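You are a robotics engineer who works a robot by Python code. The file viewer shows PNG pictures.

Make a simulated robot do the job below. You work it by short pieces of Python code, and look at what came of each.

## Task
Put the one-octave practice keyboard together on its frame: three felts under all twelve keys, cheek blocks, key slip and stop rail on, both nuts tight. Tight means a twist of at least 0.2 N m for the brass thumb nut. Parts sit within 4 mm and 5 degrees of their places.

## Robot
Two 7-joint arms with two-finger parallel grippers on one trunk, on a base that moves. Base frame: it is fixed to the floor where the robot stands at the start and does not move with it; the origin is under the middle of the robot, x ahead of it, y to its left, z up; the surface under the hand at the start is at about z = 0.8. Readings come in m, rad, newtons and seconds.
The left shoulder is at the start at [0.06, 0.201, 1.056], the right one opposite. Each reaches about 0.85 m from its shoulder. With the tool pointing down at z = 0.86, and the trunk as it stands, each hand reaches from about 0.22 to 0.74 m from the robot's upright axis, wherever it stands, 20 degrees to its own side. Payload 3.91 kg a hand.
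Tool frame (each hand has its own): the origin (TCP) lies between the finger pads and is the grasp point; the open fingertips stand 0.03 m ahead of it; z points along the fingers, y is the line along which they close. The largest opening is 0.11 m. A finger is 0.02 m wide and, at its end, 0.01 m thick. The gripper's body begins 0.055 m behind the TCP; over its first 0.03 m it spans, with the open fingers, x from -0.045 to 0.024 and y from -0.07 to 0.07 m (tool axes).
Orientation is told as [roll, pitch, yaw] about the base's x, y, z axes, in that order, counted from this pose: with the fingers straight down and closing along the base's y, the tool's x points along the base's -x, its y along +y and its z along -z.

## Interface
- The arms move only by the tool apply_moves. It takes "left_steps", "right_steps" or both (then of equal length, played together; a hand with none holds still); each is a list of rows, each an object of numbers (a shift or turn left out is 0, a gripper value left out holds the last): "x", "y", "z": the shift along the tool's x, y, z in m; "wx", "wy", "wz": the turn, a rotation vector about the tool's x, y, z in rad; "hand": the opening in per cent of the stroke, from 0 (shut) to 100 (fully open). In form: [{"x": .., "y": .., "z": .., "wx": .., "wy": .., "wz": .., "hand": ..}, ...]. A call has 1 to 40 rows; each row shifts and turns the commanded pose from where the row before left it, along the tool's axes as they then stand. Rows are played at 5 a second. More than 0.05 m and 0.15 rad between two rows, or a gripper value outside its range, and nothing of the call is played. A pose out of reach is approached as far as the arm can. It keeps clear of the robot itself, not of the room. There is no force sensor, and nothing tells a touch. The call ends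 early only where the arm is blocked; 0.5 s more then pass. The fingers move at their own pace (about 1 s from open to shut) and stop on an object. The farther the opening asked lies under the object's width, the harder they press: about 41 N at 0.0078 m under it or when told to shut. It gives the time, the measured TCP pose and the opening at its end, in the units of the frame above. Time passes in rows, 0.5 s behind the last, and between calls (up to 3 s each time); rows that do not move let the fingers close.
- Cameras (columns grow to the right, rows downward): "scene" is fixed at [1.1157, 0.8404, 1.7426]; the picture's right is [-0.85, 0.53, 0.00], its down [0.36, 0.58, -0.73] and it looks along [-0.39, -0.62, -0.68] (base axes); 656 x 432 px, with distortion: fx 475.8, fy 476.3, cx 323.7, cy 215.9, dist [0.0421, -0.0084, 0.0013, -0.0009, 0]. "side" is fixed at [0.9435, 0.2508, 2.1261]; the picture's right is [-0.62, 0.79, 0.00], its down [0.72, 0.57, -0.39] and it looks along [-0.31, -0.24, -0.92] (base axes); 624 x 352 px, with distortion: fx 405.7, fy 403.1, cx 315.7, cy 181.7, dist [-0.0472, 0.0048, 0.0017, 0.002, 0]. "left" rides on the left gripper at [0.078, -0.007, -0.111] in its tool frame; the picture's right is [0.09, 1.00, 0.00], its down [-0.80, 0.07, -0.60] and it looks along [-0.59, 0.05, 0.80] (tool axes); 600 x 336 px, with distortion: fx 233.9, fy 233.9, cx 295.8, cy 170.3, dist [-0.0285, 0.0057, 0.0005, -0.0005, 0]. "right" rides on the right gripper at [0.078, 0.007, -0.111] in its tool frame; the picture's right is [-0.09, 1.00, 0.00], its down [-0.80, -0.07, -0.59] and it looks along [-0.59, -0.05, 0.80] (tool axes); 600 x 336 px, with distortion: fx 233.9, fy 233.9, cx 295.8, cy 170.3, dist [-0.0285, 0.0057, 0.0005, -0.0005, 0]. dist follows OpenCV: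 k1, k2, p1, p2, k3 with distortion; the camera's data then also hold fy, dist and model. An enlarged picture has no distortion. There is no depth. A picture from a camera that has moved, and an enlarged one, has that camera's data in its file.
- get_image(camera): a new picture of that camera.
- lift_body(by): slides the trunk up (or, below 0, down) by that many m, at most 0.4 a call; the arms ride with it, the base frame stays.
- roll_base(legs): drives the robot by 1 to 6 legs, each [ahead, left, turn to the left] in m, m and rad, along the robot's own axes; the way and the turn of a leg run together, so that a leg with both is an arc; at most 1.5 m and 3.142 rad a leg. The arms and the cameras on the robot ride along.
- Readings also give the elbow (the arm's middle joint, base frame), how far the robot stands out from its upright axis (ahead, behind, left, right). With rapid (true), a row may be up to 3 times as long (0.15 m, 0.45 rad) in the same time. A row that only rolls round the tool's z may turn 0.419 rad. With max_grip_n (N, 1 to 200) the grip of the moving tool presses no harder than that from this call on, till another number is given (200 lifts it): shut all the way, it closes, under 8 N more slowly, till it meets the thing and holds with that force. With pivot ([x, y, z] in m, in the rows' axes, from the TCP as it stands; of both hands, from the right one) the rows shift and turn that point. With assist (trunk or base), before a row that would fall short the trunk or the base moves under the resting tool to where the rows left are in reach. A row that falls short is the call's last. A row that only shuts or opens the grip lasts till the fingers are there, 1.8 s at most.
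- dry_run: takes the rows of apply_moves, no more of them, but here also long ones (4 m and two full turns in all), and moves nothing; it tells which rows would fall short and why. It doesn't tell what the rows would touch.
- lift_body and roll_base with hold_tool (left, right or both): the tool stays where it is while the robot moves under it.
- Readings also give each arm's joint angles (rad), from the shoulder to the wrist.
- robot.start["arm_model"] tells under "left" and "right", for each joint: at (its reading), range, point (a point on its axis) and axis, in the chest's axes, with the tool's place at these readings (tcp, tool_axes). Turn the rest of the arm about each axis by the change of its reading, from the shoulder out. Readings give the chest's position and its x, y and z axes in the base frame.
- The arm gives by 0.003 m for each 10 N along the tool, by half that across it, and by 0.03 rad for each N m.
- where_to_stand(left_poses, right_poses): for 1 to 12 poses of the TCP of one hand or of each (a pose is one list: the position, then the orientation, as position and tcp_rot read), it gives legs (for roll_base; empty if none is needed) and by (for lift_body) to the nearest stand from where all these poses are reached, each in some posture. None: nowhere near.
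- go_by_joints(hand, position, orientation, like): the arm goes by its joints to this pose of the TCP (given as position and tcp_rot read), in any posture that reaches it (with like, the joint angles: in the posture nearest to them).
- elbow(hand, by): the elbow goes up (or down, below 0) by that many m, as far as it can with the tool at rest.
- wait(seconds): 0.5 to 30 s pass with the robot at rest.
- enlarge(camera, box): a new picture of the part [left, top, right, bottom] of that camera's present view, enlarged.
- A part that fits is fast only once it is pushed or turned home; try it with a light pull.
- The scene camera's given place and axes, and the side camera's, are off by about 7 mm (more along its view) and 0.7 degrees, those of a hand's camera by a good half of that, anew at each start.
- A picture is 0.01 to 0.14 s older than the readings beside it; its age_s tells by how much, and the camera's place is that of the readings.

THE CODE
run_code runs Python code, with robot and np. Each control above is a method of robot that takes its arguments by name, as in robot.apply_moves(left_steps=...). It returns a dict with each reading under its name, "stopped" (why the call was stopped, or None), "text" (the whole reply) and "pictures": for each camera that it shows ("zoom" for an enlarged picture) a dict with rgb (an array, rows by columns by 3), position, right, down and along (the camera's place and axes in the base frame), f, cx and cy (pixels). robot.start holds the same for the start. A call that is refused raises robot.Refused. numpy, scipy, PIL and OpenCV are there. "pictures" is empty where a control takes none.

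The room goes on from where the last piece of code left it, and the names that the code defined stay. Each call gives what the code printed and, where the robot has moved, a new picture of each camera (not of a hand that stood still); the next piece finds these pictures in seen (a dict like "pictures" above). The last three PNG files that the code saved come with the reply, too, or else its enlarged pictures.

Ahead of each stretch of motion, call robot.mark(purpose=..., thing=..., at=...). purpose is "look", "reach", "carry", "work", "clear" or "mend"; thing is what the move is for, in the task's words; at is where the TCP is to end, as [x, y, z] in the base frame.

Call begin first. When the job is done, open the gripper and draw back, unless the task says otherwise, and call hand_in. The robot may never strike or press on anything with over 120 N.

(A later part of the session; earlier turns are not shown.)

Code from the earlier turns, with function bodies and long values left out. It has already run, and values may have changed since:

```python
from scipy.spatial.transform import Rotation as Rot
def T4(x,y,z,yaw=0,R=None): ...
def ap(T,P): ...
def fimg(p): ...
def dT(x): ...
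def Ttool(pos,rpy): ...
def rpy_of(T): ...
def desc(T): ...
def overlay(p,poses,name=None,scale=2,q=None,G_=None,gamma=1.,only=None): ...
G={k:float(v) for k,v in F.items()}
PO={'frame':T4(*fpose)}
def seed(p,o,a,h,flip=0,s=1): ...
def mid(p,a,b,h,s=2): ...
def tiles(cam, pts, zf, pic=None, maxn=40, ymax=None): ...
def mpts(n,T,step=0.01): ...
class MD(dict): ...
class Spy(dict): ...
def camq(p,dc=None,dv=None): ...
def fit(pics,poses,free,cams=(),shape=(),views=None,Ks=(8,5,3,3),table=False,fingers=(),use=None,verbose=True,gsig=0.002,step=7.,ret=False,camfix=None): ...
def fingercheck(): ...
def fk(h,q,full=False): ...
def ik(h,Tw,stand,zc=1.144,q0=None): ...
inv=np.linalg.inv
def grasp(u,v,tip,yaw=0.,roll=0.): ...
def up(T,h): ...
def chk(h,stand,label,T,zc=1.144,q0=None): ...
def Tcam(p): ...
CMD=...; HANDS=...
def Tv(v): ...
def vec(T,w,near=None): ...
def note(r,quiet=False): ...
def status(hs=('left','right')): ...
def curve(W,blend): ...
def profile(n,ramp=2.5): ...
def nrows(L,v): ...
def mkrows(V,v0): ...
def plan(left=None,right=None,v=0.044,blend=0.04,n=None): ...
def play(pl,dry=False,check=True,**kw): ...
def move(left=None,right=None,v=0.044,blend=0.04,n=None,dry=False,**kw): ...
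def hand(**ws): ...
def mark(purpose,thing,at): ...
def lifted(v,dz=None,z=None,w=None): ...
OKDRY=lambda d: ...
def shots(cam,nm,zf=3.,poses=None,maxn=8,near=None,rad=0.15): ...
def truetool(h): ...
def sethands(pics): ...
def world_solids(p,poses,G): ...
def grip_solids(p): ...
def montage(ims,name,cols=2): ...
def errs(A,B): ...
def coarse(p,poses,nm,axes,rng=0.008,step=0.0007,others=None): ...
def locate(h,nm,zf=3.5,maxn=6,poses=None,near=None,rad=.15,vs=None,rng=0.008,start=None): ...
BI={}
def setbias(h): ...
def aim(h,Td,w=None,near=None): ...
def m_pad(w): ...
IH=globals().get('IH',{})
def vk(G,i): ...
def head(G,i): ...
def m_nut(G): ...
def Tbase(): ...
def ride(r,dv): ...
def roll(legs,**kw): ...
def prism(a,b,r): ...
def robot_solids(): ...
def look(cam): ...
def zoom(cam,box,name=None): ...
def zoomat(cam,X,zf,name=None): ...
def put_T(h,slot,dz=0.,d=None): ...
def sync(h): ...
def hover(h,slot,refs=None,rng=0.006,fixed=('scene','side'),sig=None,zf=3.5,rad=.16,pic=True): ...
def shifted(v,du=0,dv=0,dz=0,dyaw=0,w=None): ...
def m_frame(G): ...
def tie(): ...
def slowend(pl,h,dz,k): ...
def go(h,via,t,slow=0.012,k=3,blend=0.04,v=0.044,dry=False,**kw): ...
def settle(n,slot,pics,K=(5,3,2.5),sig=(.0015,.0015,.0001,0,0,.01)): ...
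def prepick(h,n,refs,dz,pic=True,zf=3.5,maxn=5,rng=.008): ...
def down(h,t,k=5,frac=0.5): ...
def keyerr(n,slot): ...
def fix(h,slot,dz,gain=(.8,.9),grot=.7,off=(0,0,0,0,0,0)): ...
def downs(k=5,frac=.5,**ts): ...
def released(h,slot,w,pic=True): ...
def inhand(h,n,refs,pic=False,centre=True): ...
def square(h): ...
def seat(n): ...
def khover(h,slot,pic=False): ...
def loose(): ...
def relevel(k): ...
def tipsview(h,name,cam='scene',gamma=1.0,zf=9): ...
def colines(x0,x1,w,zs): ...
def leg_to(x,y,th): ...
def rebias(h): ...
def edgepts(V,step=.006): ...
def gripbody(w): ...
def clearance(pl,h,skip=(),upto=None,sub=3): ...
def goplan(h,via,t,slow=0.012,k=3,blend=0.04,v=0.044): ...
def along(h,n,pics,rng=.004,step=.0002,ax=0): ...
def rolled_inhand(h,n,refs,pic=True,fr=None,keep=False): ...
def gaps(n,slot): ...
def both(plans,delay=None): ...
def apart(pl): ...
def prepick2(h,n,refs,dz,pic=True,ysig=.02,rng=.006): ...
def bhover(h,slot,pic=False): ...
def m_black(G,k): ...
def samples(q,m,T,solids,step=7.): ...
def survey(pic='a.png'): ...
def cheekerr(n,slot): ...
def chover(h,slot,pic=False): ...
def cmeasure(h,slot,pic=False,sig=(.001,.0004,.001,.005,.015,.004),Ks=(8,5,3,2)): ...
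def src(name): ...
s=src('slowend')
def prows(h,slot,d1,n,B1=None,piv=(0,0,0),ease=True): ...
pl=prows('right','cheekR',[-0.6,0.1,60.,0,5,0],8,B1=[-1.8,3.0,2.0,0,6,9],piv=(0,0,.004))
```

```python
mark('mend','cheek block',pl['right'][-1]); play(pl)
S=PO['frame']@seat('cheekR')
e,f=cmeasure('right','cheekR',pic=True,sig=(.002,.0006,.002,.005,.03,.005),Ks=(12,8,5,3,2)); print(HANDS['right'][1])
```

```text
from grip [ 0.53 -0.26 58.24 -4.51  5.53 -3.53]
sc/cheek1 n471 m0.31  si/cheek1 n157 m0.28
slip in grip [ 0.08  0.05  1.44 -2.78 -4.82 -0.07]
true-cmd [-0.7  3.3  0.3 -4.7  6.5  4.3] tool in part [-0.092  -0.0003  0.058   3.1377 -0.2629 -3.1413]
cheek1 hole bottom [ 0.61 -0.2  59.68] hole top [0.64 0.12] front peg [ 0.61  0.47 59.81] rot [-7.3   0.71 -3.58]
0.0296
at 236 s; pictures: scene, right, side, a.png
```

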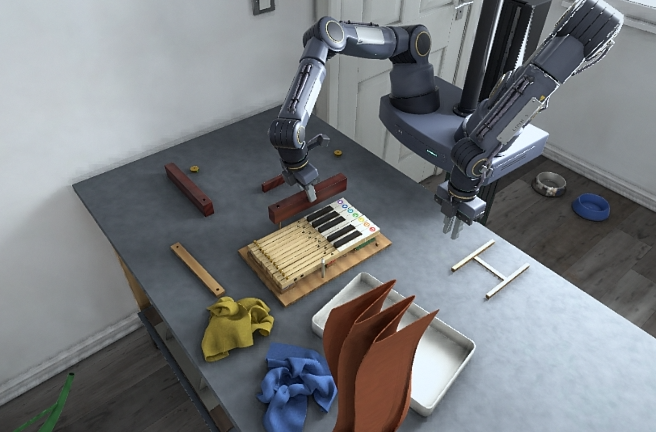

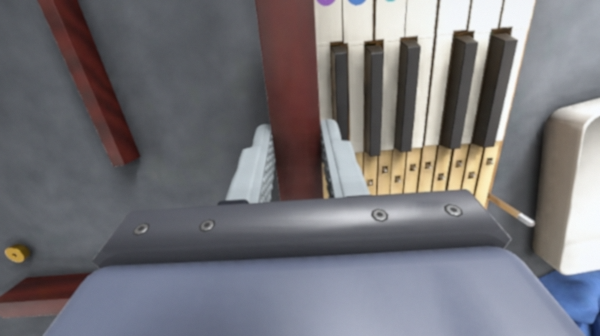

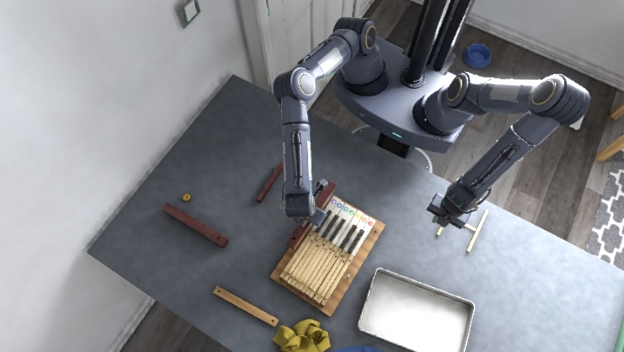

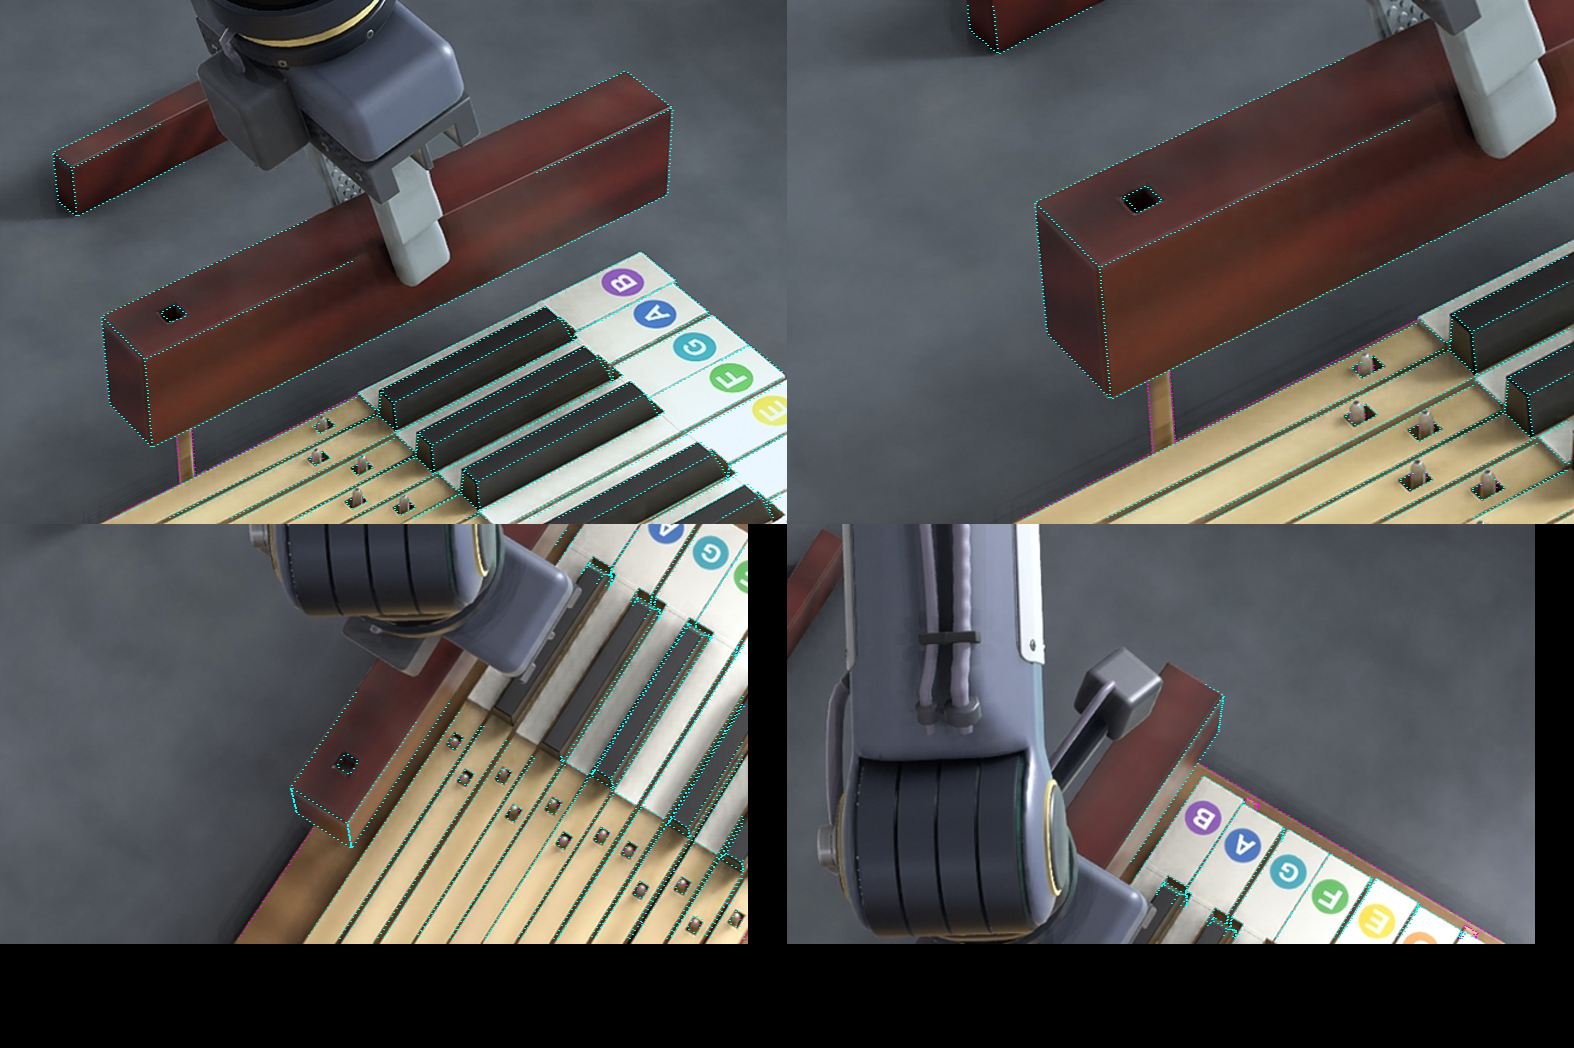

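```python
def slide(h,slot,d1,n=5,lead=0.25):
    "straight down to offset d1, with the sideways part of the correction done first"
    t=prows(h,slot,d1,2)[h][-1]; c=CMD[h]; s=np.arange(1,n+1)/n; V=np.array([c+(t-c)*min(1,x/lead) for x in s])
    zs=np.clip((s-0.6/n)/(1-0.6/n),0,1); V[:,2]=c[2]+(t[2]-c[2])*zs; return {h:V}
pl=slide('right','cheekR',[-0.7,0.,50.,-3,4,-1],5,0.2)
print(np.round((pl['right']-CMD['right'])*1000,1))
mark('carry','cheek block',pl['right'][-1]); play(pl)
e,f=cmeasure('right','cheekR',pic=False,sig=(.002,.0006,.002,.005,.03,.005),Ks=(12,8,5,3,2)); print(HANDS['right'][1])
```

```text
[[-1.1 -0.4 -0.9  4.4  3.3  3.7  0. ]
 [-1.1 -0.4 -3.   4.4  3.3  3.7  0. ]
 [-1.1 -0.4 -5.1  4.4  3.3  3.7  0. ]
 [-1.1 -0.4 -7.2  4.4  3.3  3.7  0. ]
 [-1.1 -0.4 -9.4  4.4  3.3  3.7  0. ]]
from grip [-1.72  0.01 52.79 -2.25 -4.9  -0.76]
sc/cheek1 n474 m0.34  si/cheek1 n157 m0.23
slip in grip [  2.24  -0.34   6.91   4.77 -69.59  -2.81]
true-cmd [-2.2  3.1  2.3 -3.9 -2.4  4.7] tool in part [-0.0905  0.0001  0.0575 -3.1406 -0.3325 -3.1399]
cheek1 hole bottom [ 0.49 -0.32 59.72] hole top [-2.83 -0.43] front peg [ 1.01  0.35 45.74] rot [  2.5  -74.5   -3.48]
0.0294
at 237 s; pictures: scene, right, side, 2142_zoom.png, 2144_zoom.png, 2145_zoom.png
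```

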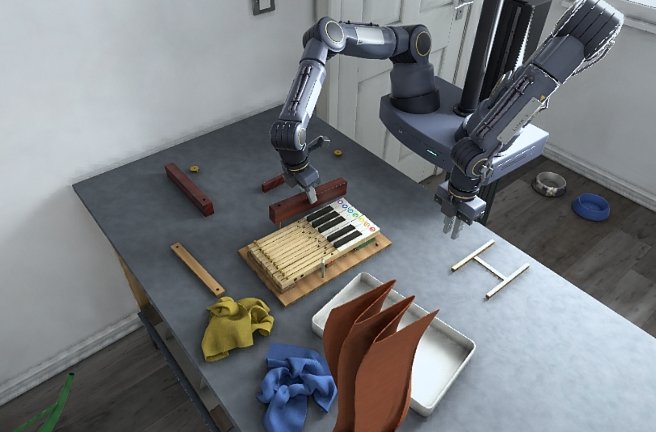

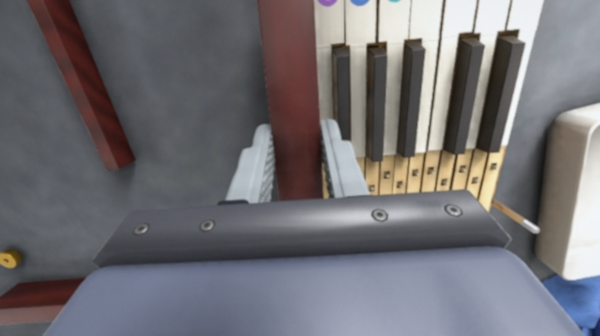

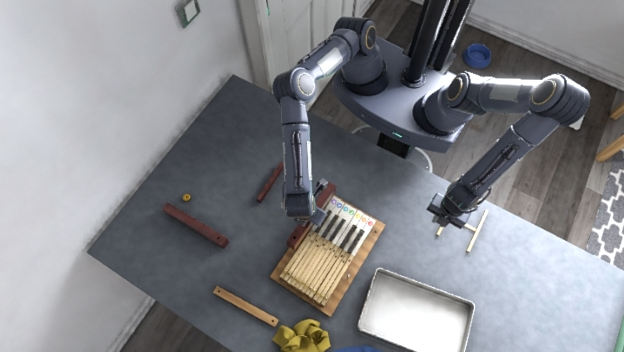

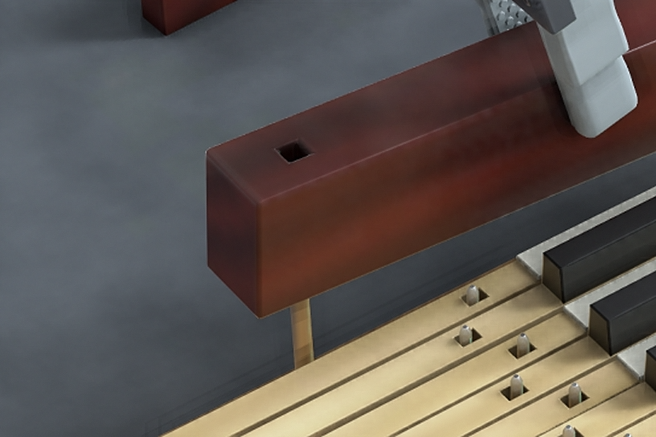

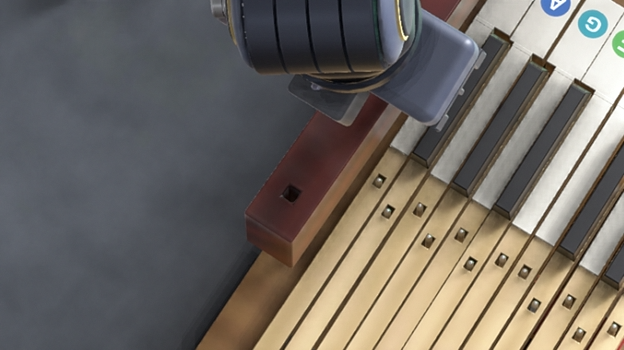

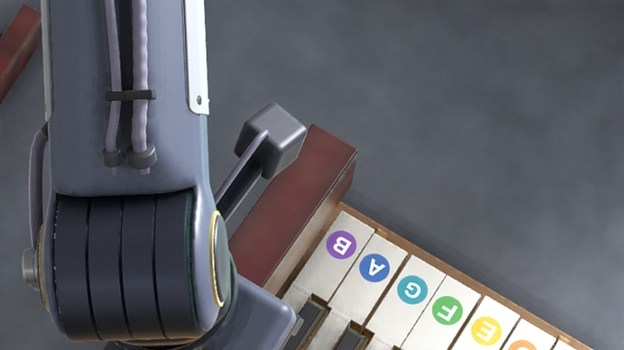

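```python
SL=PO['frame']@T4(G['su'],G['sv'],G['T']); SR=PO['frame']@T4(G['su'],-G['sv'],G['T'])
print(src('zoomat')[1]); print(src('montage')[1])
A=[zoomat('right',ap(SL,[0,0,.055]),10),zoomat('scene',ap(SL,[0,0,.055]),14),zoomat('scene',ap(SR,[0,0,.05]),14),zoomat('side',ap(SL,[0,0,.05]),14)]
from PIL import Image
ims=[Image.fromarray(p['rgb']).resize((int(p['rgb'].shape[1]*1.2),int(p['rgb'].shape[0]*1.2)),Image.BICUBIC) for p in A]
montage(ims,'a.png')
```

```text
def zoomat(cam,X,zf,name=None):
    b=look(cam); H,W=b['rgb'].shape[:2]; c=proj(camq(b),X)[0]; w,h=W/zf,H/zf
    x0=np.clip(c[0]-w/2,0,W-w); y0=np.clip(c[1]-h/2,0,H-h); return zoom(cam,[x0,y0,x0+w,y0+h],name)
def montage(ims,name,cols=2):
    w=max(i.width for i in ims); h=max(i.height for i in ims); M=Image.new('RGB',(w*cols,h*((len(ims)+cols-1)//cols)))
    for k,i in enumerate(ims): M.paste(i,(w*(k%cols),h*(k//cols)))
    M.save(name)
at 237 s; pictures: a.png
```

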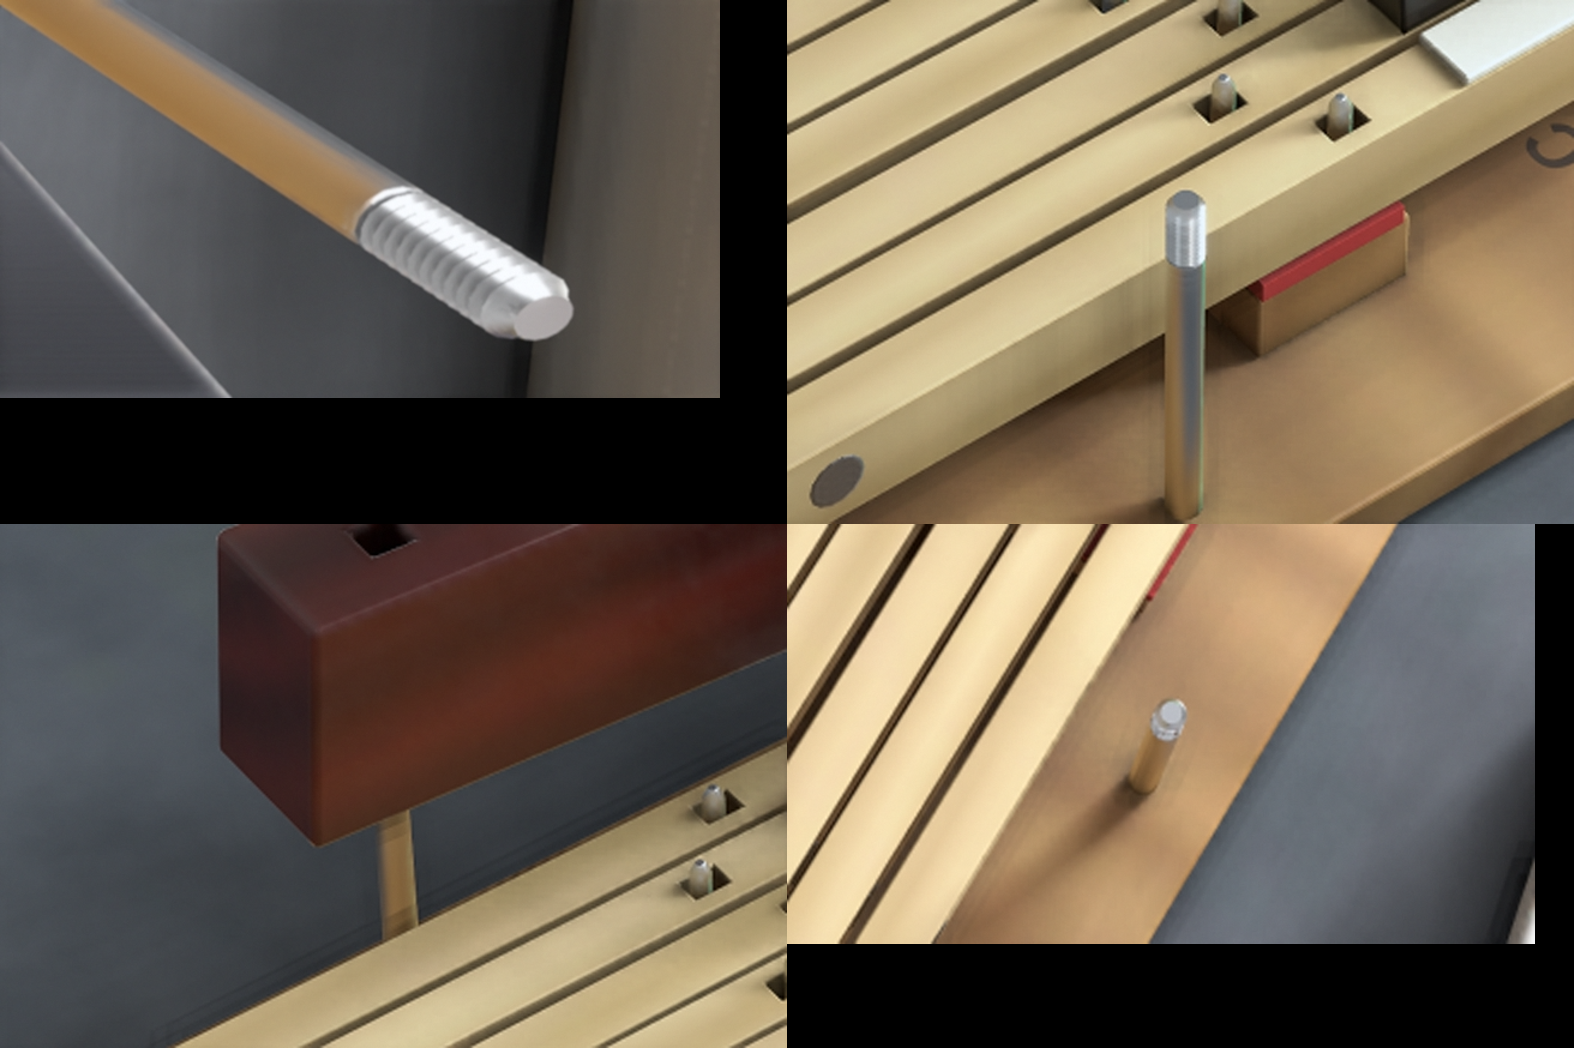

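```python
def fshift(h,du=0.,dv=0.,dz=0.,dr=(0,0,0)):
    t=CMD[h].copy(); t[:3]+=PO['frame'][:3,:3]@np.array([du,dv,dz])*1e-3; t[3:6]+=np.array(dr)*1e-3; return t
t=fshift('right',-1.5,0.2); mark('mend','cheek block',t); move(right=[t],n=2)
e,f=cmeasure('right','cheekR',pic=False,sig=(.002,.0006,.002,.005,.03,.005),Ks=(12,8,5,3,2)); print(HANDS['right'][1])
Image.new('RGB',(8,8)).save('a.png')
```

```text
from grip [  0.53  -0.24  59.48   3.27 -76.97  -3.17]
sc/cheek1 n480 m0.32  si/cheek1 n157 m0.25
slip in grip [-0.03  0.    0.33  0.03 -4.27 -0.44]
true-cmd [-0.8  3.1  1.8 -3.1 -4.9  5.3] tool in part [-0.0902  0.      0.0575 -3.1405 -0.3368 -3.1395]
cheek1 hole bottom [ 0.47 -0.24 59.8 ] hole top [-3.14 -0.38] front peg [ 1.1   0.46 44.56] rot [  3.31 -81.23  -3.61]
0.0296
at 238 s; pictures: scene, side, a.png
```

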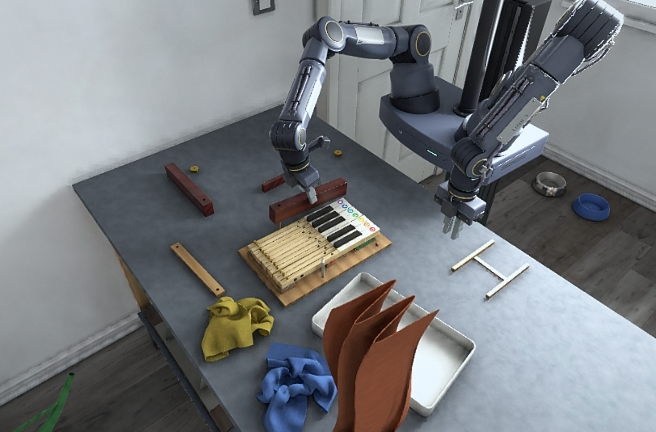

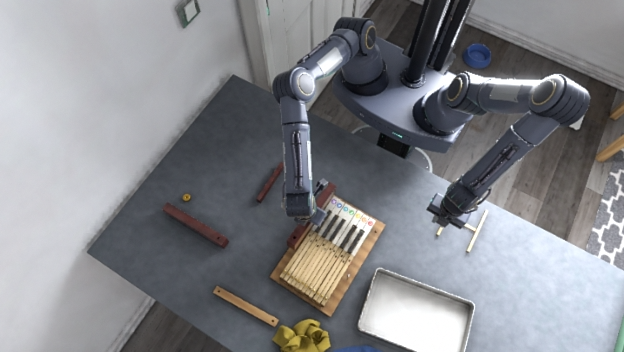

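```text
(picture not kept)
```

```python
t=fshift('right',-1.5,0.1); mark('mend','cheek block',t); move(right=[t],n=2)
e,f=cmeasure('right','cheekR',pic=True,sig=(.002,.0006,.002,.005,.03,.005),Ks=(12,8,5,3,2)); print(HANDS['right'][1])
```

```text
from grip [  0.43  -0.23  59.75   4.48 -86.08  -3.14]
sc/cheek1 n472 m0.32  si/cheek1 n155 m0.26
slip in grip [ 0.04  0.01  0.03  0.42 -0.18 -0.16]
true-cmd [ 0.5  3.   1.3 -1.9 -9.7  6.1] tool in part [-0.0902  0.      0.0575 -3.1401 -0.3369 -3.1395]
cheek1 hole bottom [ 0.47 -0.22 59.79] hole top [-3.37 -0.44] front peg [ 1.17  0.43 43.61] rot [  4.91 -86.26  -3.28]
0.0296
at 238 s; pictures: scene, side, a.png
```

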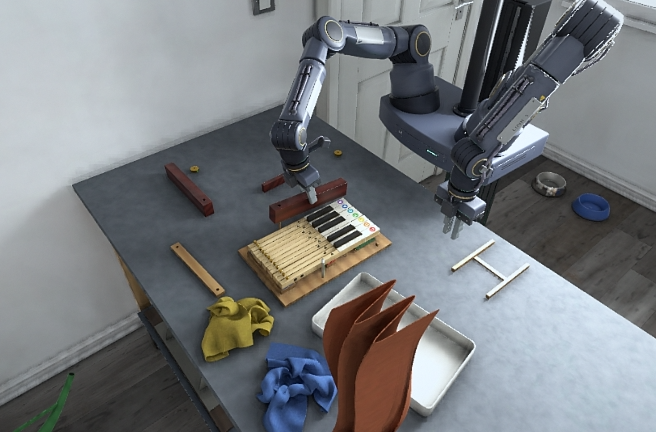

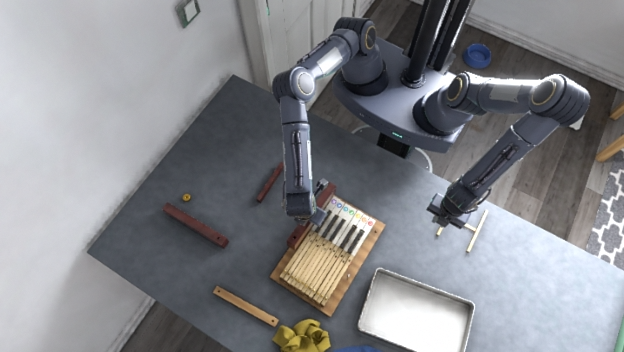

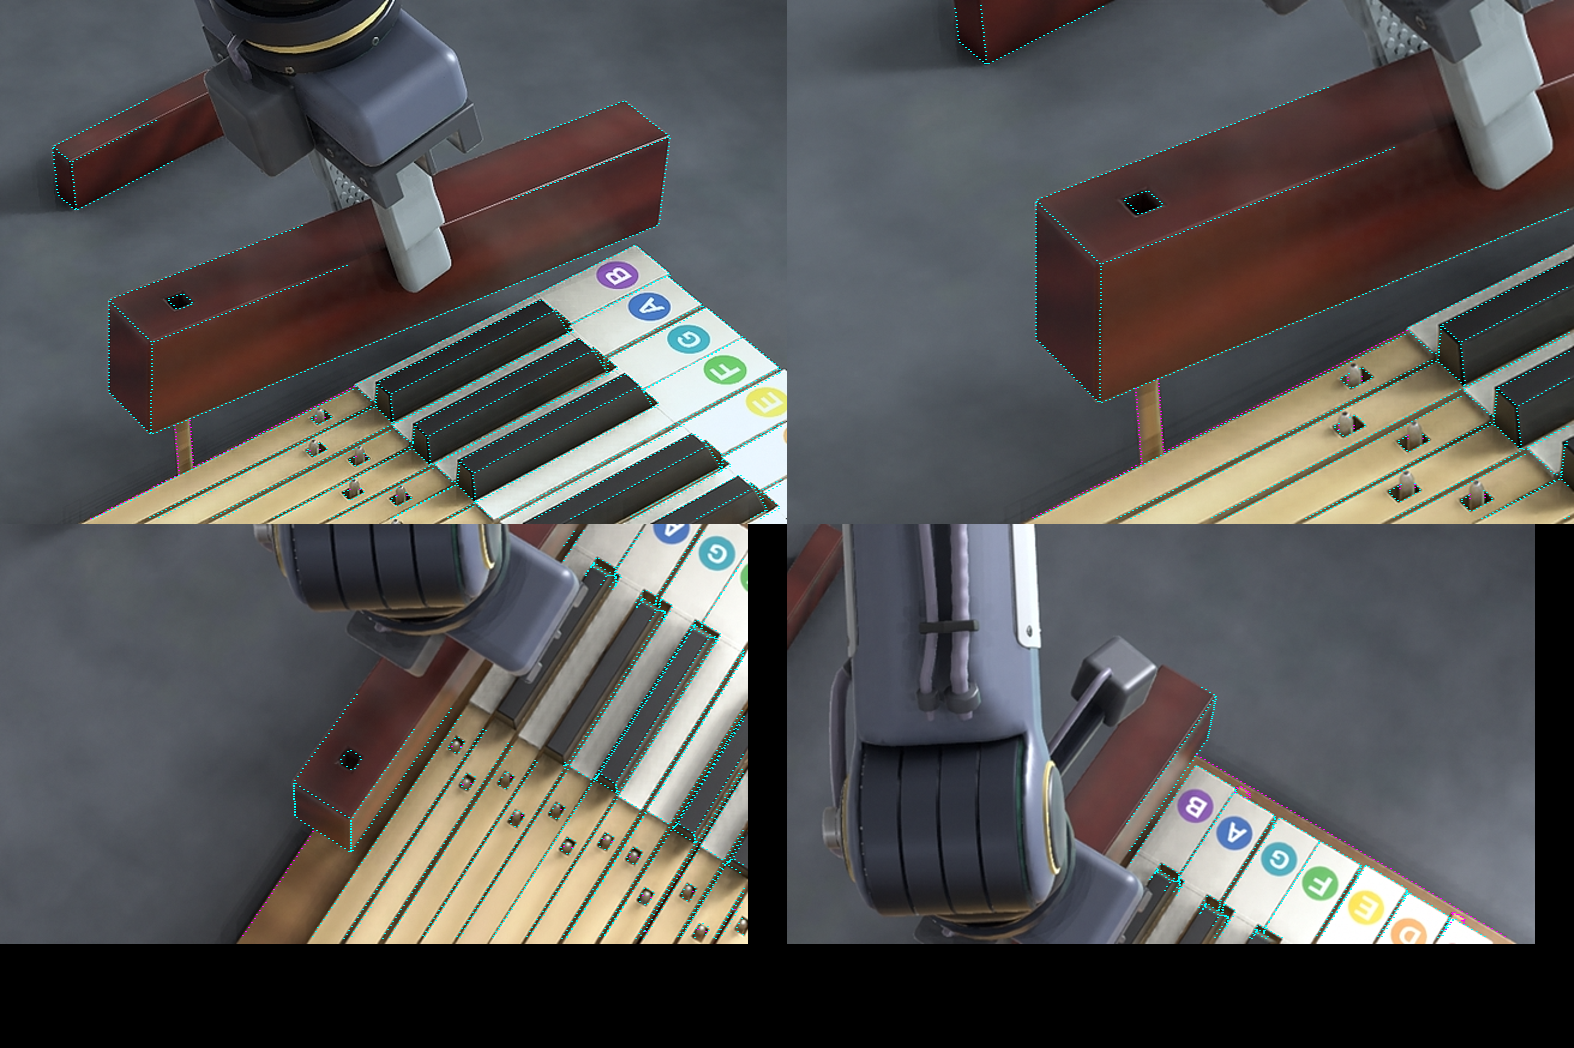

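```python
pl=prows('right','cheekR',[-0.2,0.1,63.,0,4,0],5,B1=[-0.9,3.2,0.3,-3.5,5.5,4.5],piv=(0,0,.0))
print(np.round((pl['right']-CMD['right'])*1000,1)); play(pl,dry=True)
mark('mend','cheek block',pl['right'][-1]); play(pl)
e,f=cmeasure('right','cheekR',pic=True,sig=(.002,.0006,.002,.005,.03,.005),Ks=(12,8,5,3,2)); print(HANDS['right'][1])
```

```text
[[ 0.6  0.   1.4 -0.4  8.2  0.4  0. ]
 [ 1.9  0.2  4.5 -1.2 26.7  1.3  0. ]
 [ 3.8  0.3  8.8 -2.4 52.4  2.4  0. ]
 [ 5.   0.4 11.5 -3.2 68.9  3.1  0. ]
 [ 5.5  0.5 12.5 -3.4 75.1  3.4  0. ]]
5 rows; every row is in reach
from grip [ 0.49  0.94 63.81 -0.24 -1.62  6.03]
sc/cheek1 n457 m0.28  si/cheek1 n165 m0.25
slip in grip [ 0.14  0.23 -0.04  0.07 -0.65  0.36]
true-cmd [-0.6  3.5  0.6 -3.8 -0.1 10.4] tool in part [-0.0903 -0.0002  0.0576 -3.14   -0.3376 -3.1398]
cheek1 hole bottom [ 0.63  1.17 63.77] hole top [0.53 1.18] front peg [ 0.63 -0.03 63.34] rot [-0.17 -2.28  6.39]
0.0296
at 240 s; pictures: scene, right, side, a.png
```

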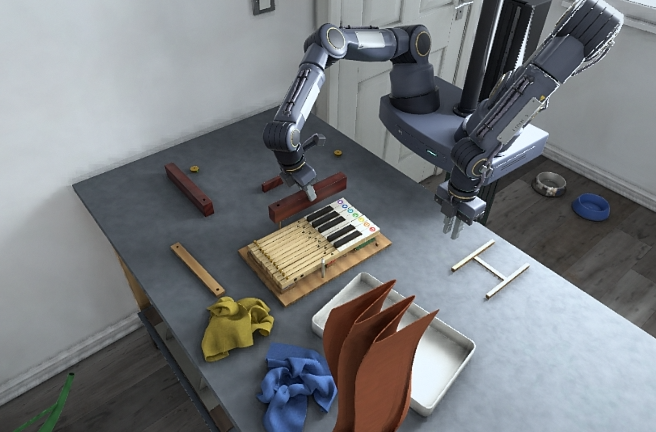

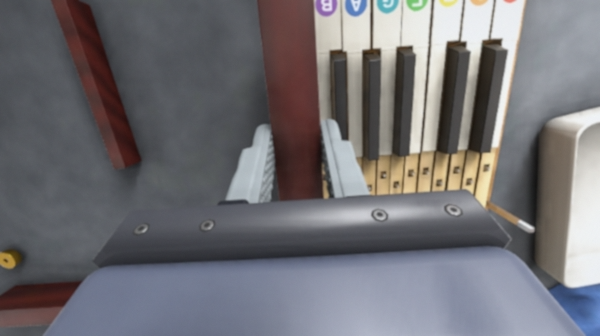

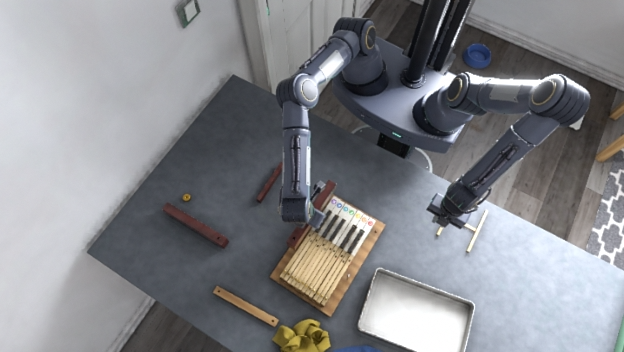

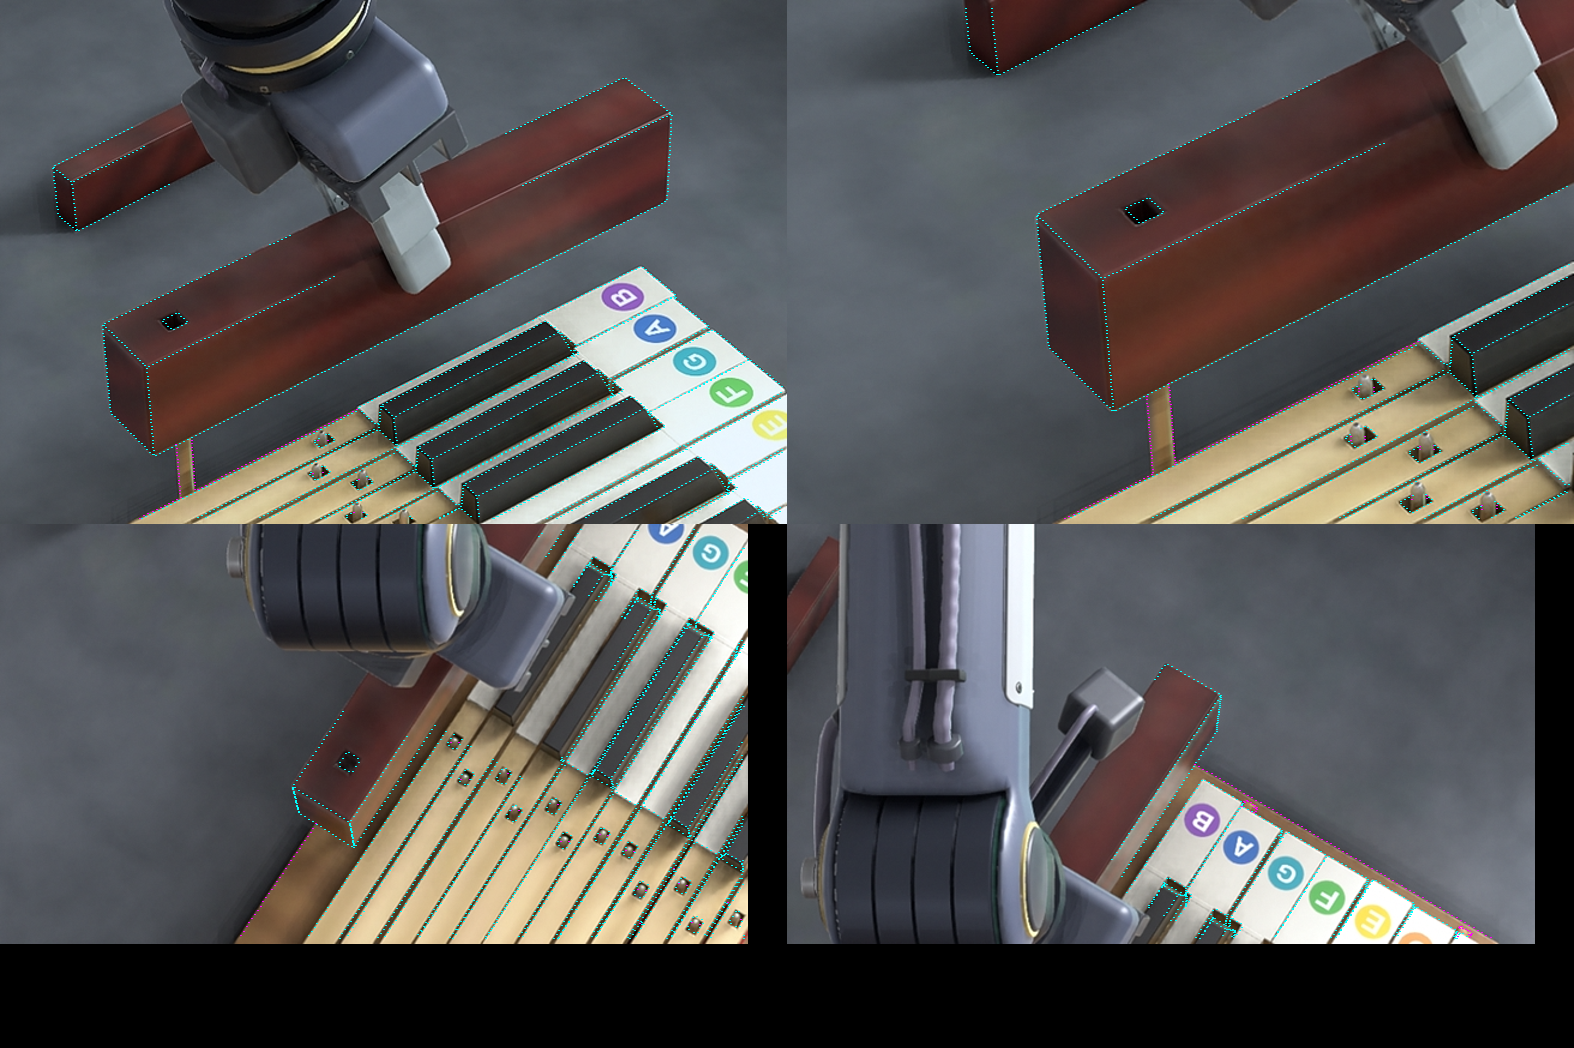

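```python
t=fshift('right',-0.8,-0.6,-2.8,(0,2,-3)); mark('carry','cheek block',t); move(right=[t],n=3)
e,f=cmeasure('right','cheekR',pic=False,sig=(.002,.0006,.002,.005,.03,.005),Ks=(12,8,5,3,2)); print(HANDS['right'][1])
Image.new('RGB',(8,8)).save('a.png')
```

```text
from grip [-0.61  0.42 59.98  5.89  5.59 -1.88]
sc/cheek1 n456 m0.27  si/cheek1 n169 m0.28
slip in grip [ 0.26 -0.05  0.58 -1.89 -0.68  0.12]
true-cmd [-0.6  3.8  0.3  2.7  5.7  7.3] tool in part [-0.0906 -0.0002  0.0571  3.1412 -0.3383 -3.1393]
cheek1 hole bottom [-0.35  0.37 60.56] hole top [-0.13  0.19] front peg [-0.35  0.7  61.48] rot [ 3.99  4.91 -1.75]
0.0296
at 241 s; pictures: scene, side, a.png
```

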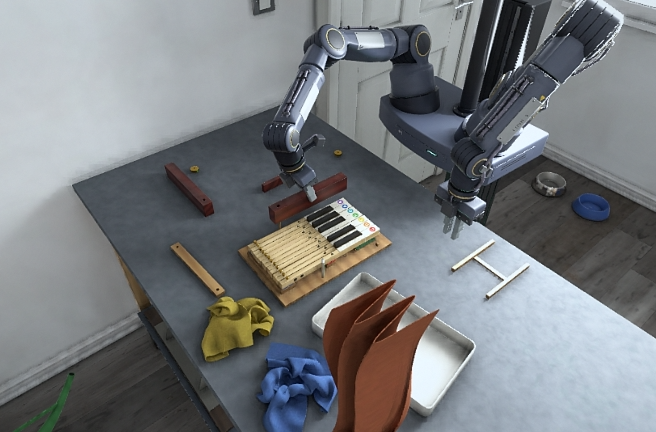

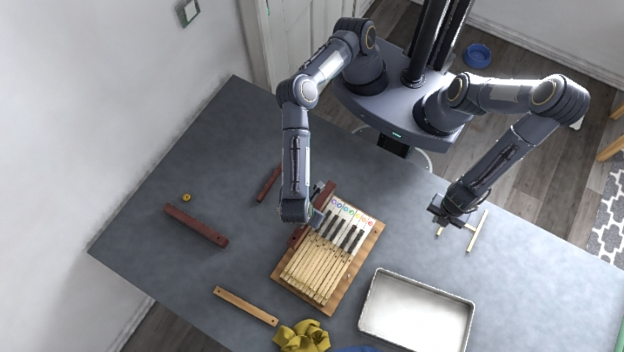

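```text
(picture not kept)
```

```python
t=fshift('right',0.1,-0.2,-3.5); mark('carry','cheek block',t); move(right=[t],n=3)
e,f=cmeasure('right','cheekR',pic=False,sig=(.002,.0006,.002,.005,.03,.005),Ks=(12,8,5,3,2)); print(HANDS['right'][1])
Image.new('RGB',(8,8)).save('a.png')
```

```text
from grip [-0.53  0.52 57.06  4.26  3.1  -2.97]
sc/cheek1 n455 m0.29  si/cheek1 n167 m0.27
slip in grip [-0.32 -0.15 -0.18 -1.24  1.15  0.54]
true-cmd [-1.   4.2  0.2  3.   3.9  6.2] tool in part [-0.0903 -0.0001  0.0572  3.1398 -0.3371 -3.1394]
cheek1 hole bottom [-0.85  0.37 56.89] hole top [-0.66  0.24] front peg [-0.85  0.83 57.68] rot [ 3.03  4.25 -2.43]
0.0296
at 242 s; pictures: scene, right, side, a.png
```

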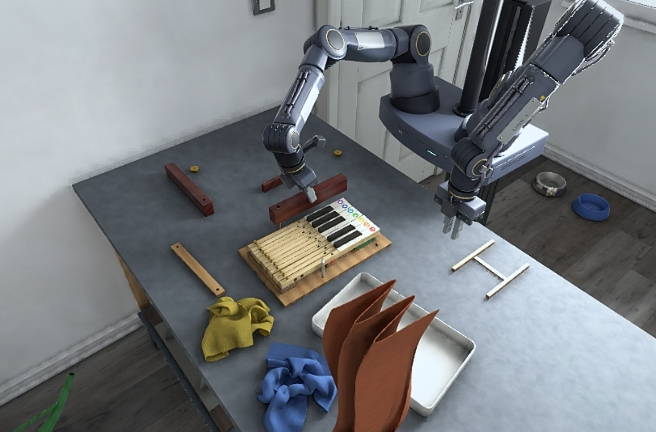

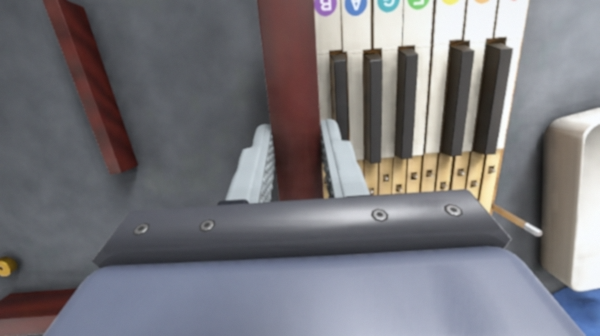

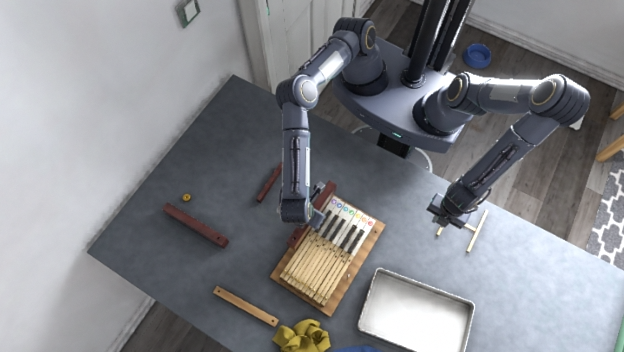

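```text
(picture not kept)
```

```python
t=fshift('right',0.5,-0.25,-7); mark('carry','cheek block',t); move(right=[t],n=4)
e,f=cmeasure('right','cheekR',pic=False,sig=(.002,.0006,.002,.005,.03,.005),Ks=(12,8,5,3,2)); print(HANDS['right'][1])
Image.new('RGB',(8,8)).save('a.png')
```

```text
from grip [-0.6  -0.14 50.51  3.28  6.92  3.14]
sc/cheek1 n460 m0.33  si/cheek1 n168 m0.21
slip in grip [-0.03 -0.1  -0.64  0.61 -1.8  -1.01]
true-cmd [-1.   3.4  1.   3.2  6.6 11.9] tool in part [-0.0902 -0.0001  0.058   3.1405 -0.3389 -3.1386]
cheek1 hole bottom [-0.63 -0.24 49.87] hole top [-0.4  -0.41] front peg [-0.63 -0.64 50.83] rot [3.89 5.12 2.12]
0.0296
at 243 s; pictures: scene, right, side, a.png
```

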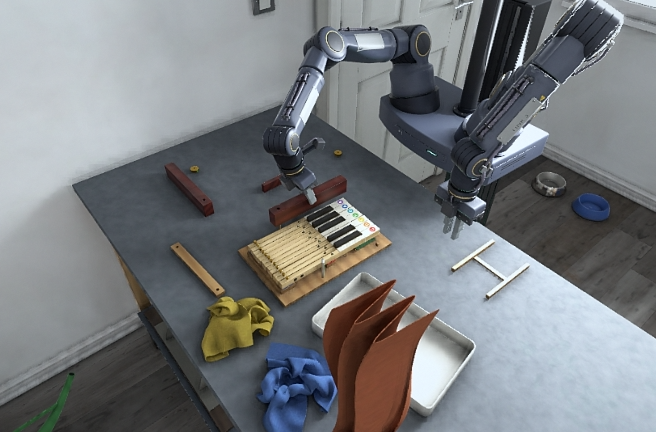

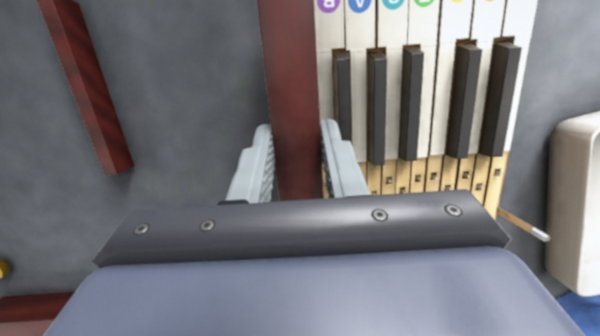

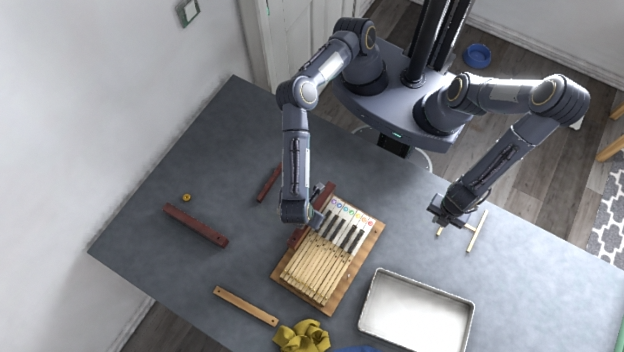

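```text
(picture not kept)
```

```python
t=fshift('right',0.3,0.3,-19,(-1,0,-1))
for dz in (-19,-36,-39,-42):
    clearance(plan(right=[fshift('right',0.3,0.3,dz)],n=3),'right')
mark('carry','cheek block',t); move(right=[t],n=6)
e,f=cmeasure('right','cheekR',pic=False,sig=(.002,.0006,.002,.005,.03,.005),Ks=(12,8,5,3,2)); print(HANDS['right'][1])
Image.new('RGB',(8,8)).save('a.png')
```

```text
3 rows; gaps: part-B 1.7 @3.0; part-frame 5.7 @2.7; hand-k5 7.6 @3.0; part-red 13.2 @3.0; part-k5 14.5 @3.0; hand-B 19.6 @3.0; hand-A 19.6 @3.0; part-green 23.5 @3.0; part-A 25.5 @3.0
3 rows; gaps: part-B 1.7 @3.0; part-frame 1.9 @3.0; hand-B 2.6 @3.0; part-red 2.7 @3.0; hand-k5 4.9 @3.0; part-green 6.6 @3.0; part-k5 13.7 @3.0; hand-A 19.1 @3.0; part-table 24.9 @3.0; part-A 25.5 @3.0; hand-k3 26.2 @3.0; hand-frame 28.4 @3.0
3 rows; gaps: hand-B -0.4 @3.0; part-B 1.7 @3.0; part-frame 1.9 @3.0; part-red 2.7 @2.7; part-green 3.7 @3.0; hand-k5 3.9 @3.0; part-k5 13.6 @3.0; hand-A 16.1 @3.0; part-table 21.9 @3.0; part-A 25.5 @3.0; hand-k3 26.2 @3.0; hand-frame 28.4 @2.7
3 rows; gaps: hand-B -3.4 @3.0; hand-k5 0.9 @3.0; part-B 1.7 @3.0; part-frame 1.9 @3.0; part-green 2.4 @3.0; part-red 2.7 @2.3; hand-A 13.1 @3.0; part-k5 13.6 @3.0; part-table 18.9 @3.0; part-A 25.5 @3.0; hand-k3 26.2 @3.0; hand-frame 28.4 @2.3
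from grip [ 0.15 -0.17 30.41  3.13  5.12  2.52]
sc/cheek1 n313 m0.20  si/cheek1 n166 m0.32
slip in grip [ 0.14  0.38  0.77  3.86 -1.01  1.89]
true-cmd [-0.5  3.2  0.6  3.4  6.6 13. ] tool in part [-0.0902 -0.      0.0573 -3.1386 -0.3399  3.1413]
cheek1 hole bottom [ 0.29  0.2  31.18] hole top [ 0.47 -0.11] front peg [ 0.29 -0.62 31.95] rot [6.99 4.12 4.4 ]
0.0296
at 245 s; pictures: scene, right, side, a.png
```

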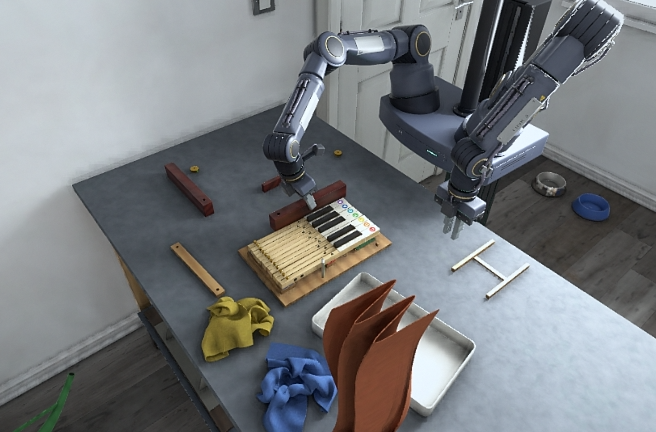

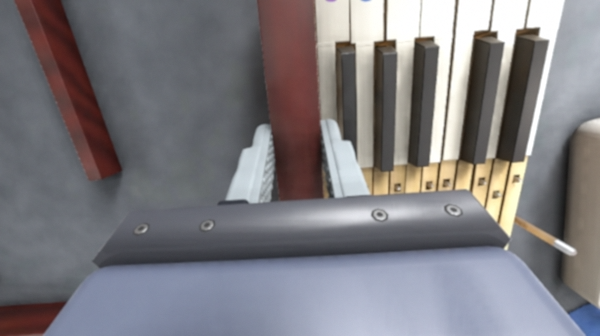

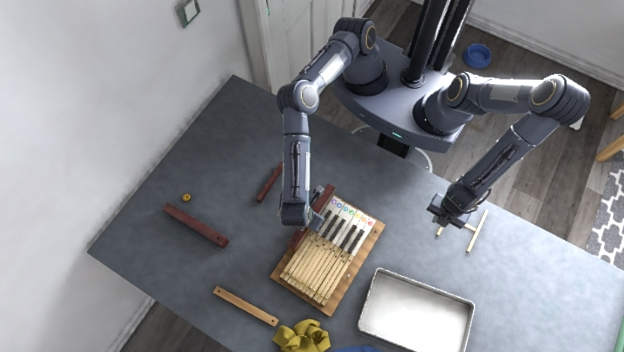

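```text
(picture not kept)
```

```python
t=fshift('right',-0.7,0.1,-18.8,(-2,-7,-3)); clearance(plan(right=[t],n=3),'right')
mark('carry','cheek block',t); move(right=[t],n=6)
e,f=cmeasure('right','cheekR',pic=True,sig=(.001,.0004,.001,.004,.015,.003),Ks=(8,5,3,2)); print(HANDS['right'][1])
```

```text
3 rows; gaps: hand-B 0.3 @3.0; part-B 1.5 @0.0; part-frame 2.0 @2.3; part-red 2.7 @1.7; part-green 4.6 @3.0; hand-k5 4.6 @3.0; part-k5 13.7 @3.0; hand-A 16.8 @3.0; part-table 23.5 @3.0; part-A 25.6 @3.0; hand-k3 26.3 @3.0; hand-frame 28.5 @3.0
from grip [ 0.42  0.16 13.26  2.88 -6.33  5.87]
sc/cheek1 n260 m0.22  si/cheek1 n114 m0.35
slip in grip [-0.03 -0.16  0.06  1.52 -0.57 -0.83]
true-cmd [-0.3  3.2  0.5  1.   3.2 16. ] tool in part [-0.0902  0.0001  0.0573 -3.137  -0.3405 -3.1416]
cheek1 hole bottom [ 0.39  0.   13.31] hole top [ 0.09 -0.2 ] front peg [ 0.4  -0.94 12.01] rot [ 4.4  -6.89  5.05]
0.0296
at 246 s; pictures: scene, right, side, a.png
```

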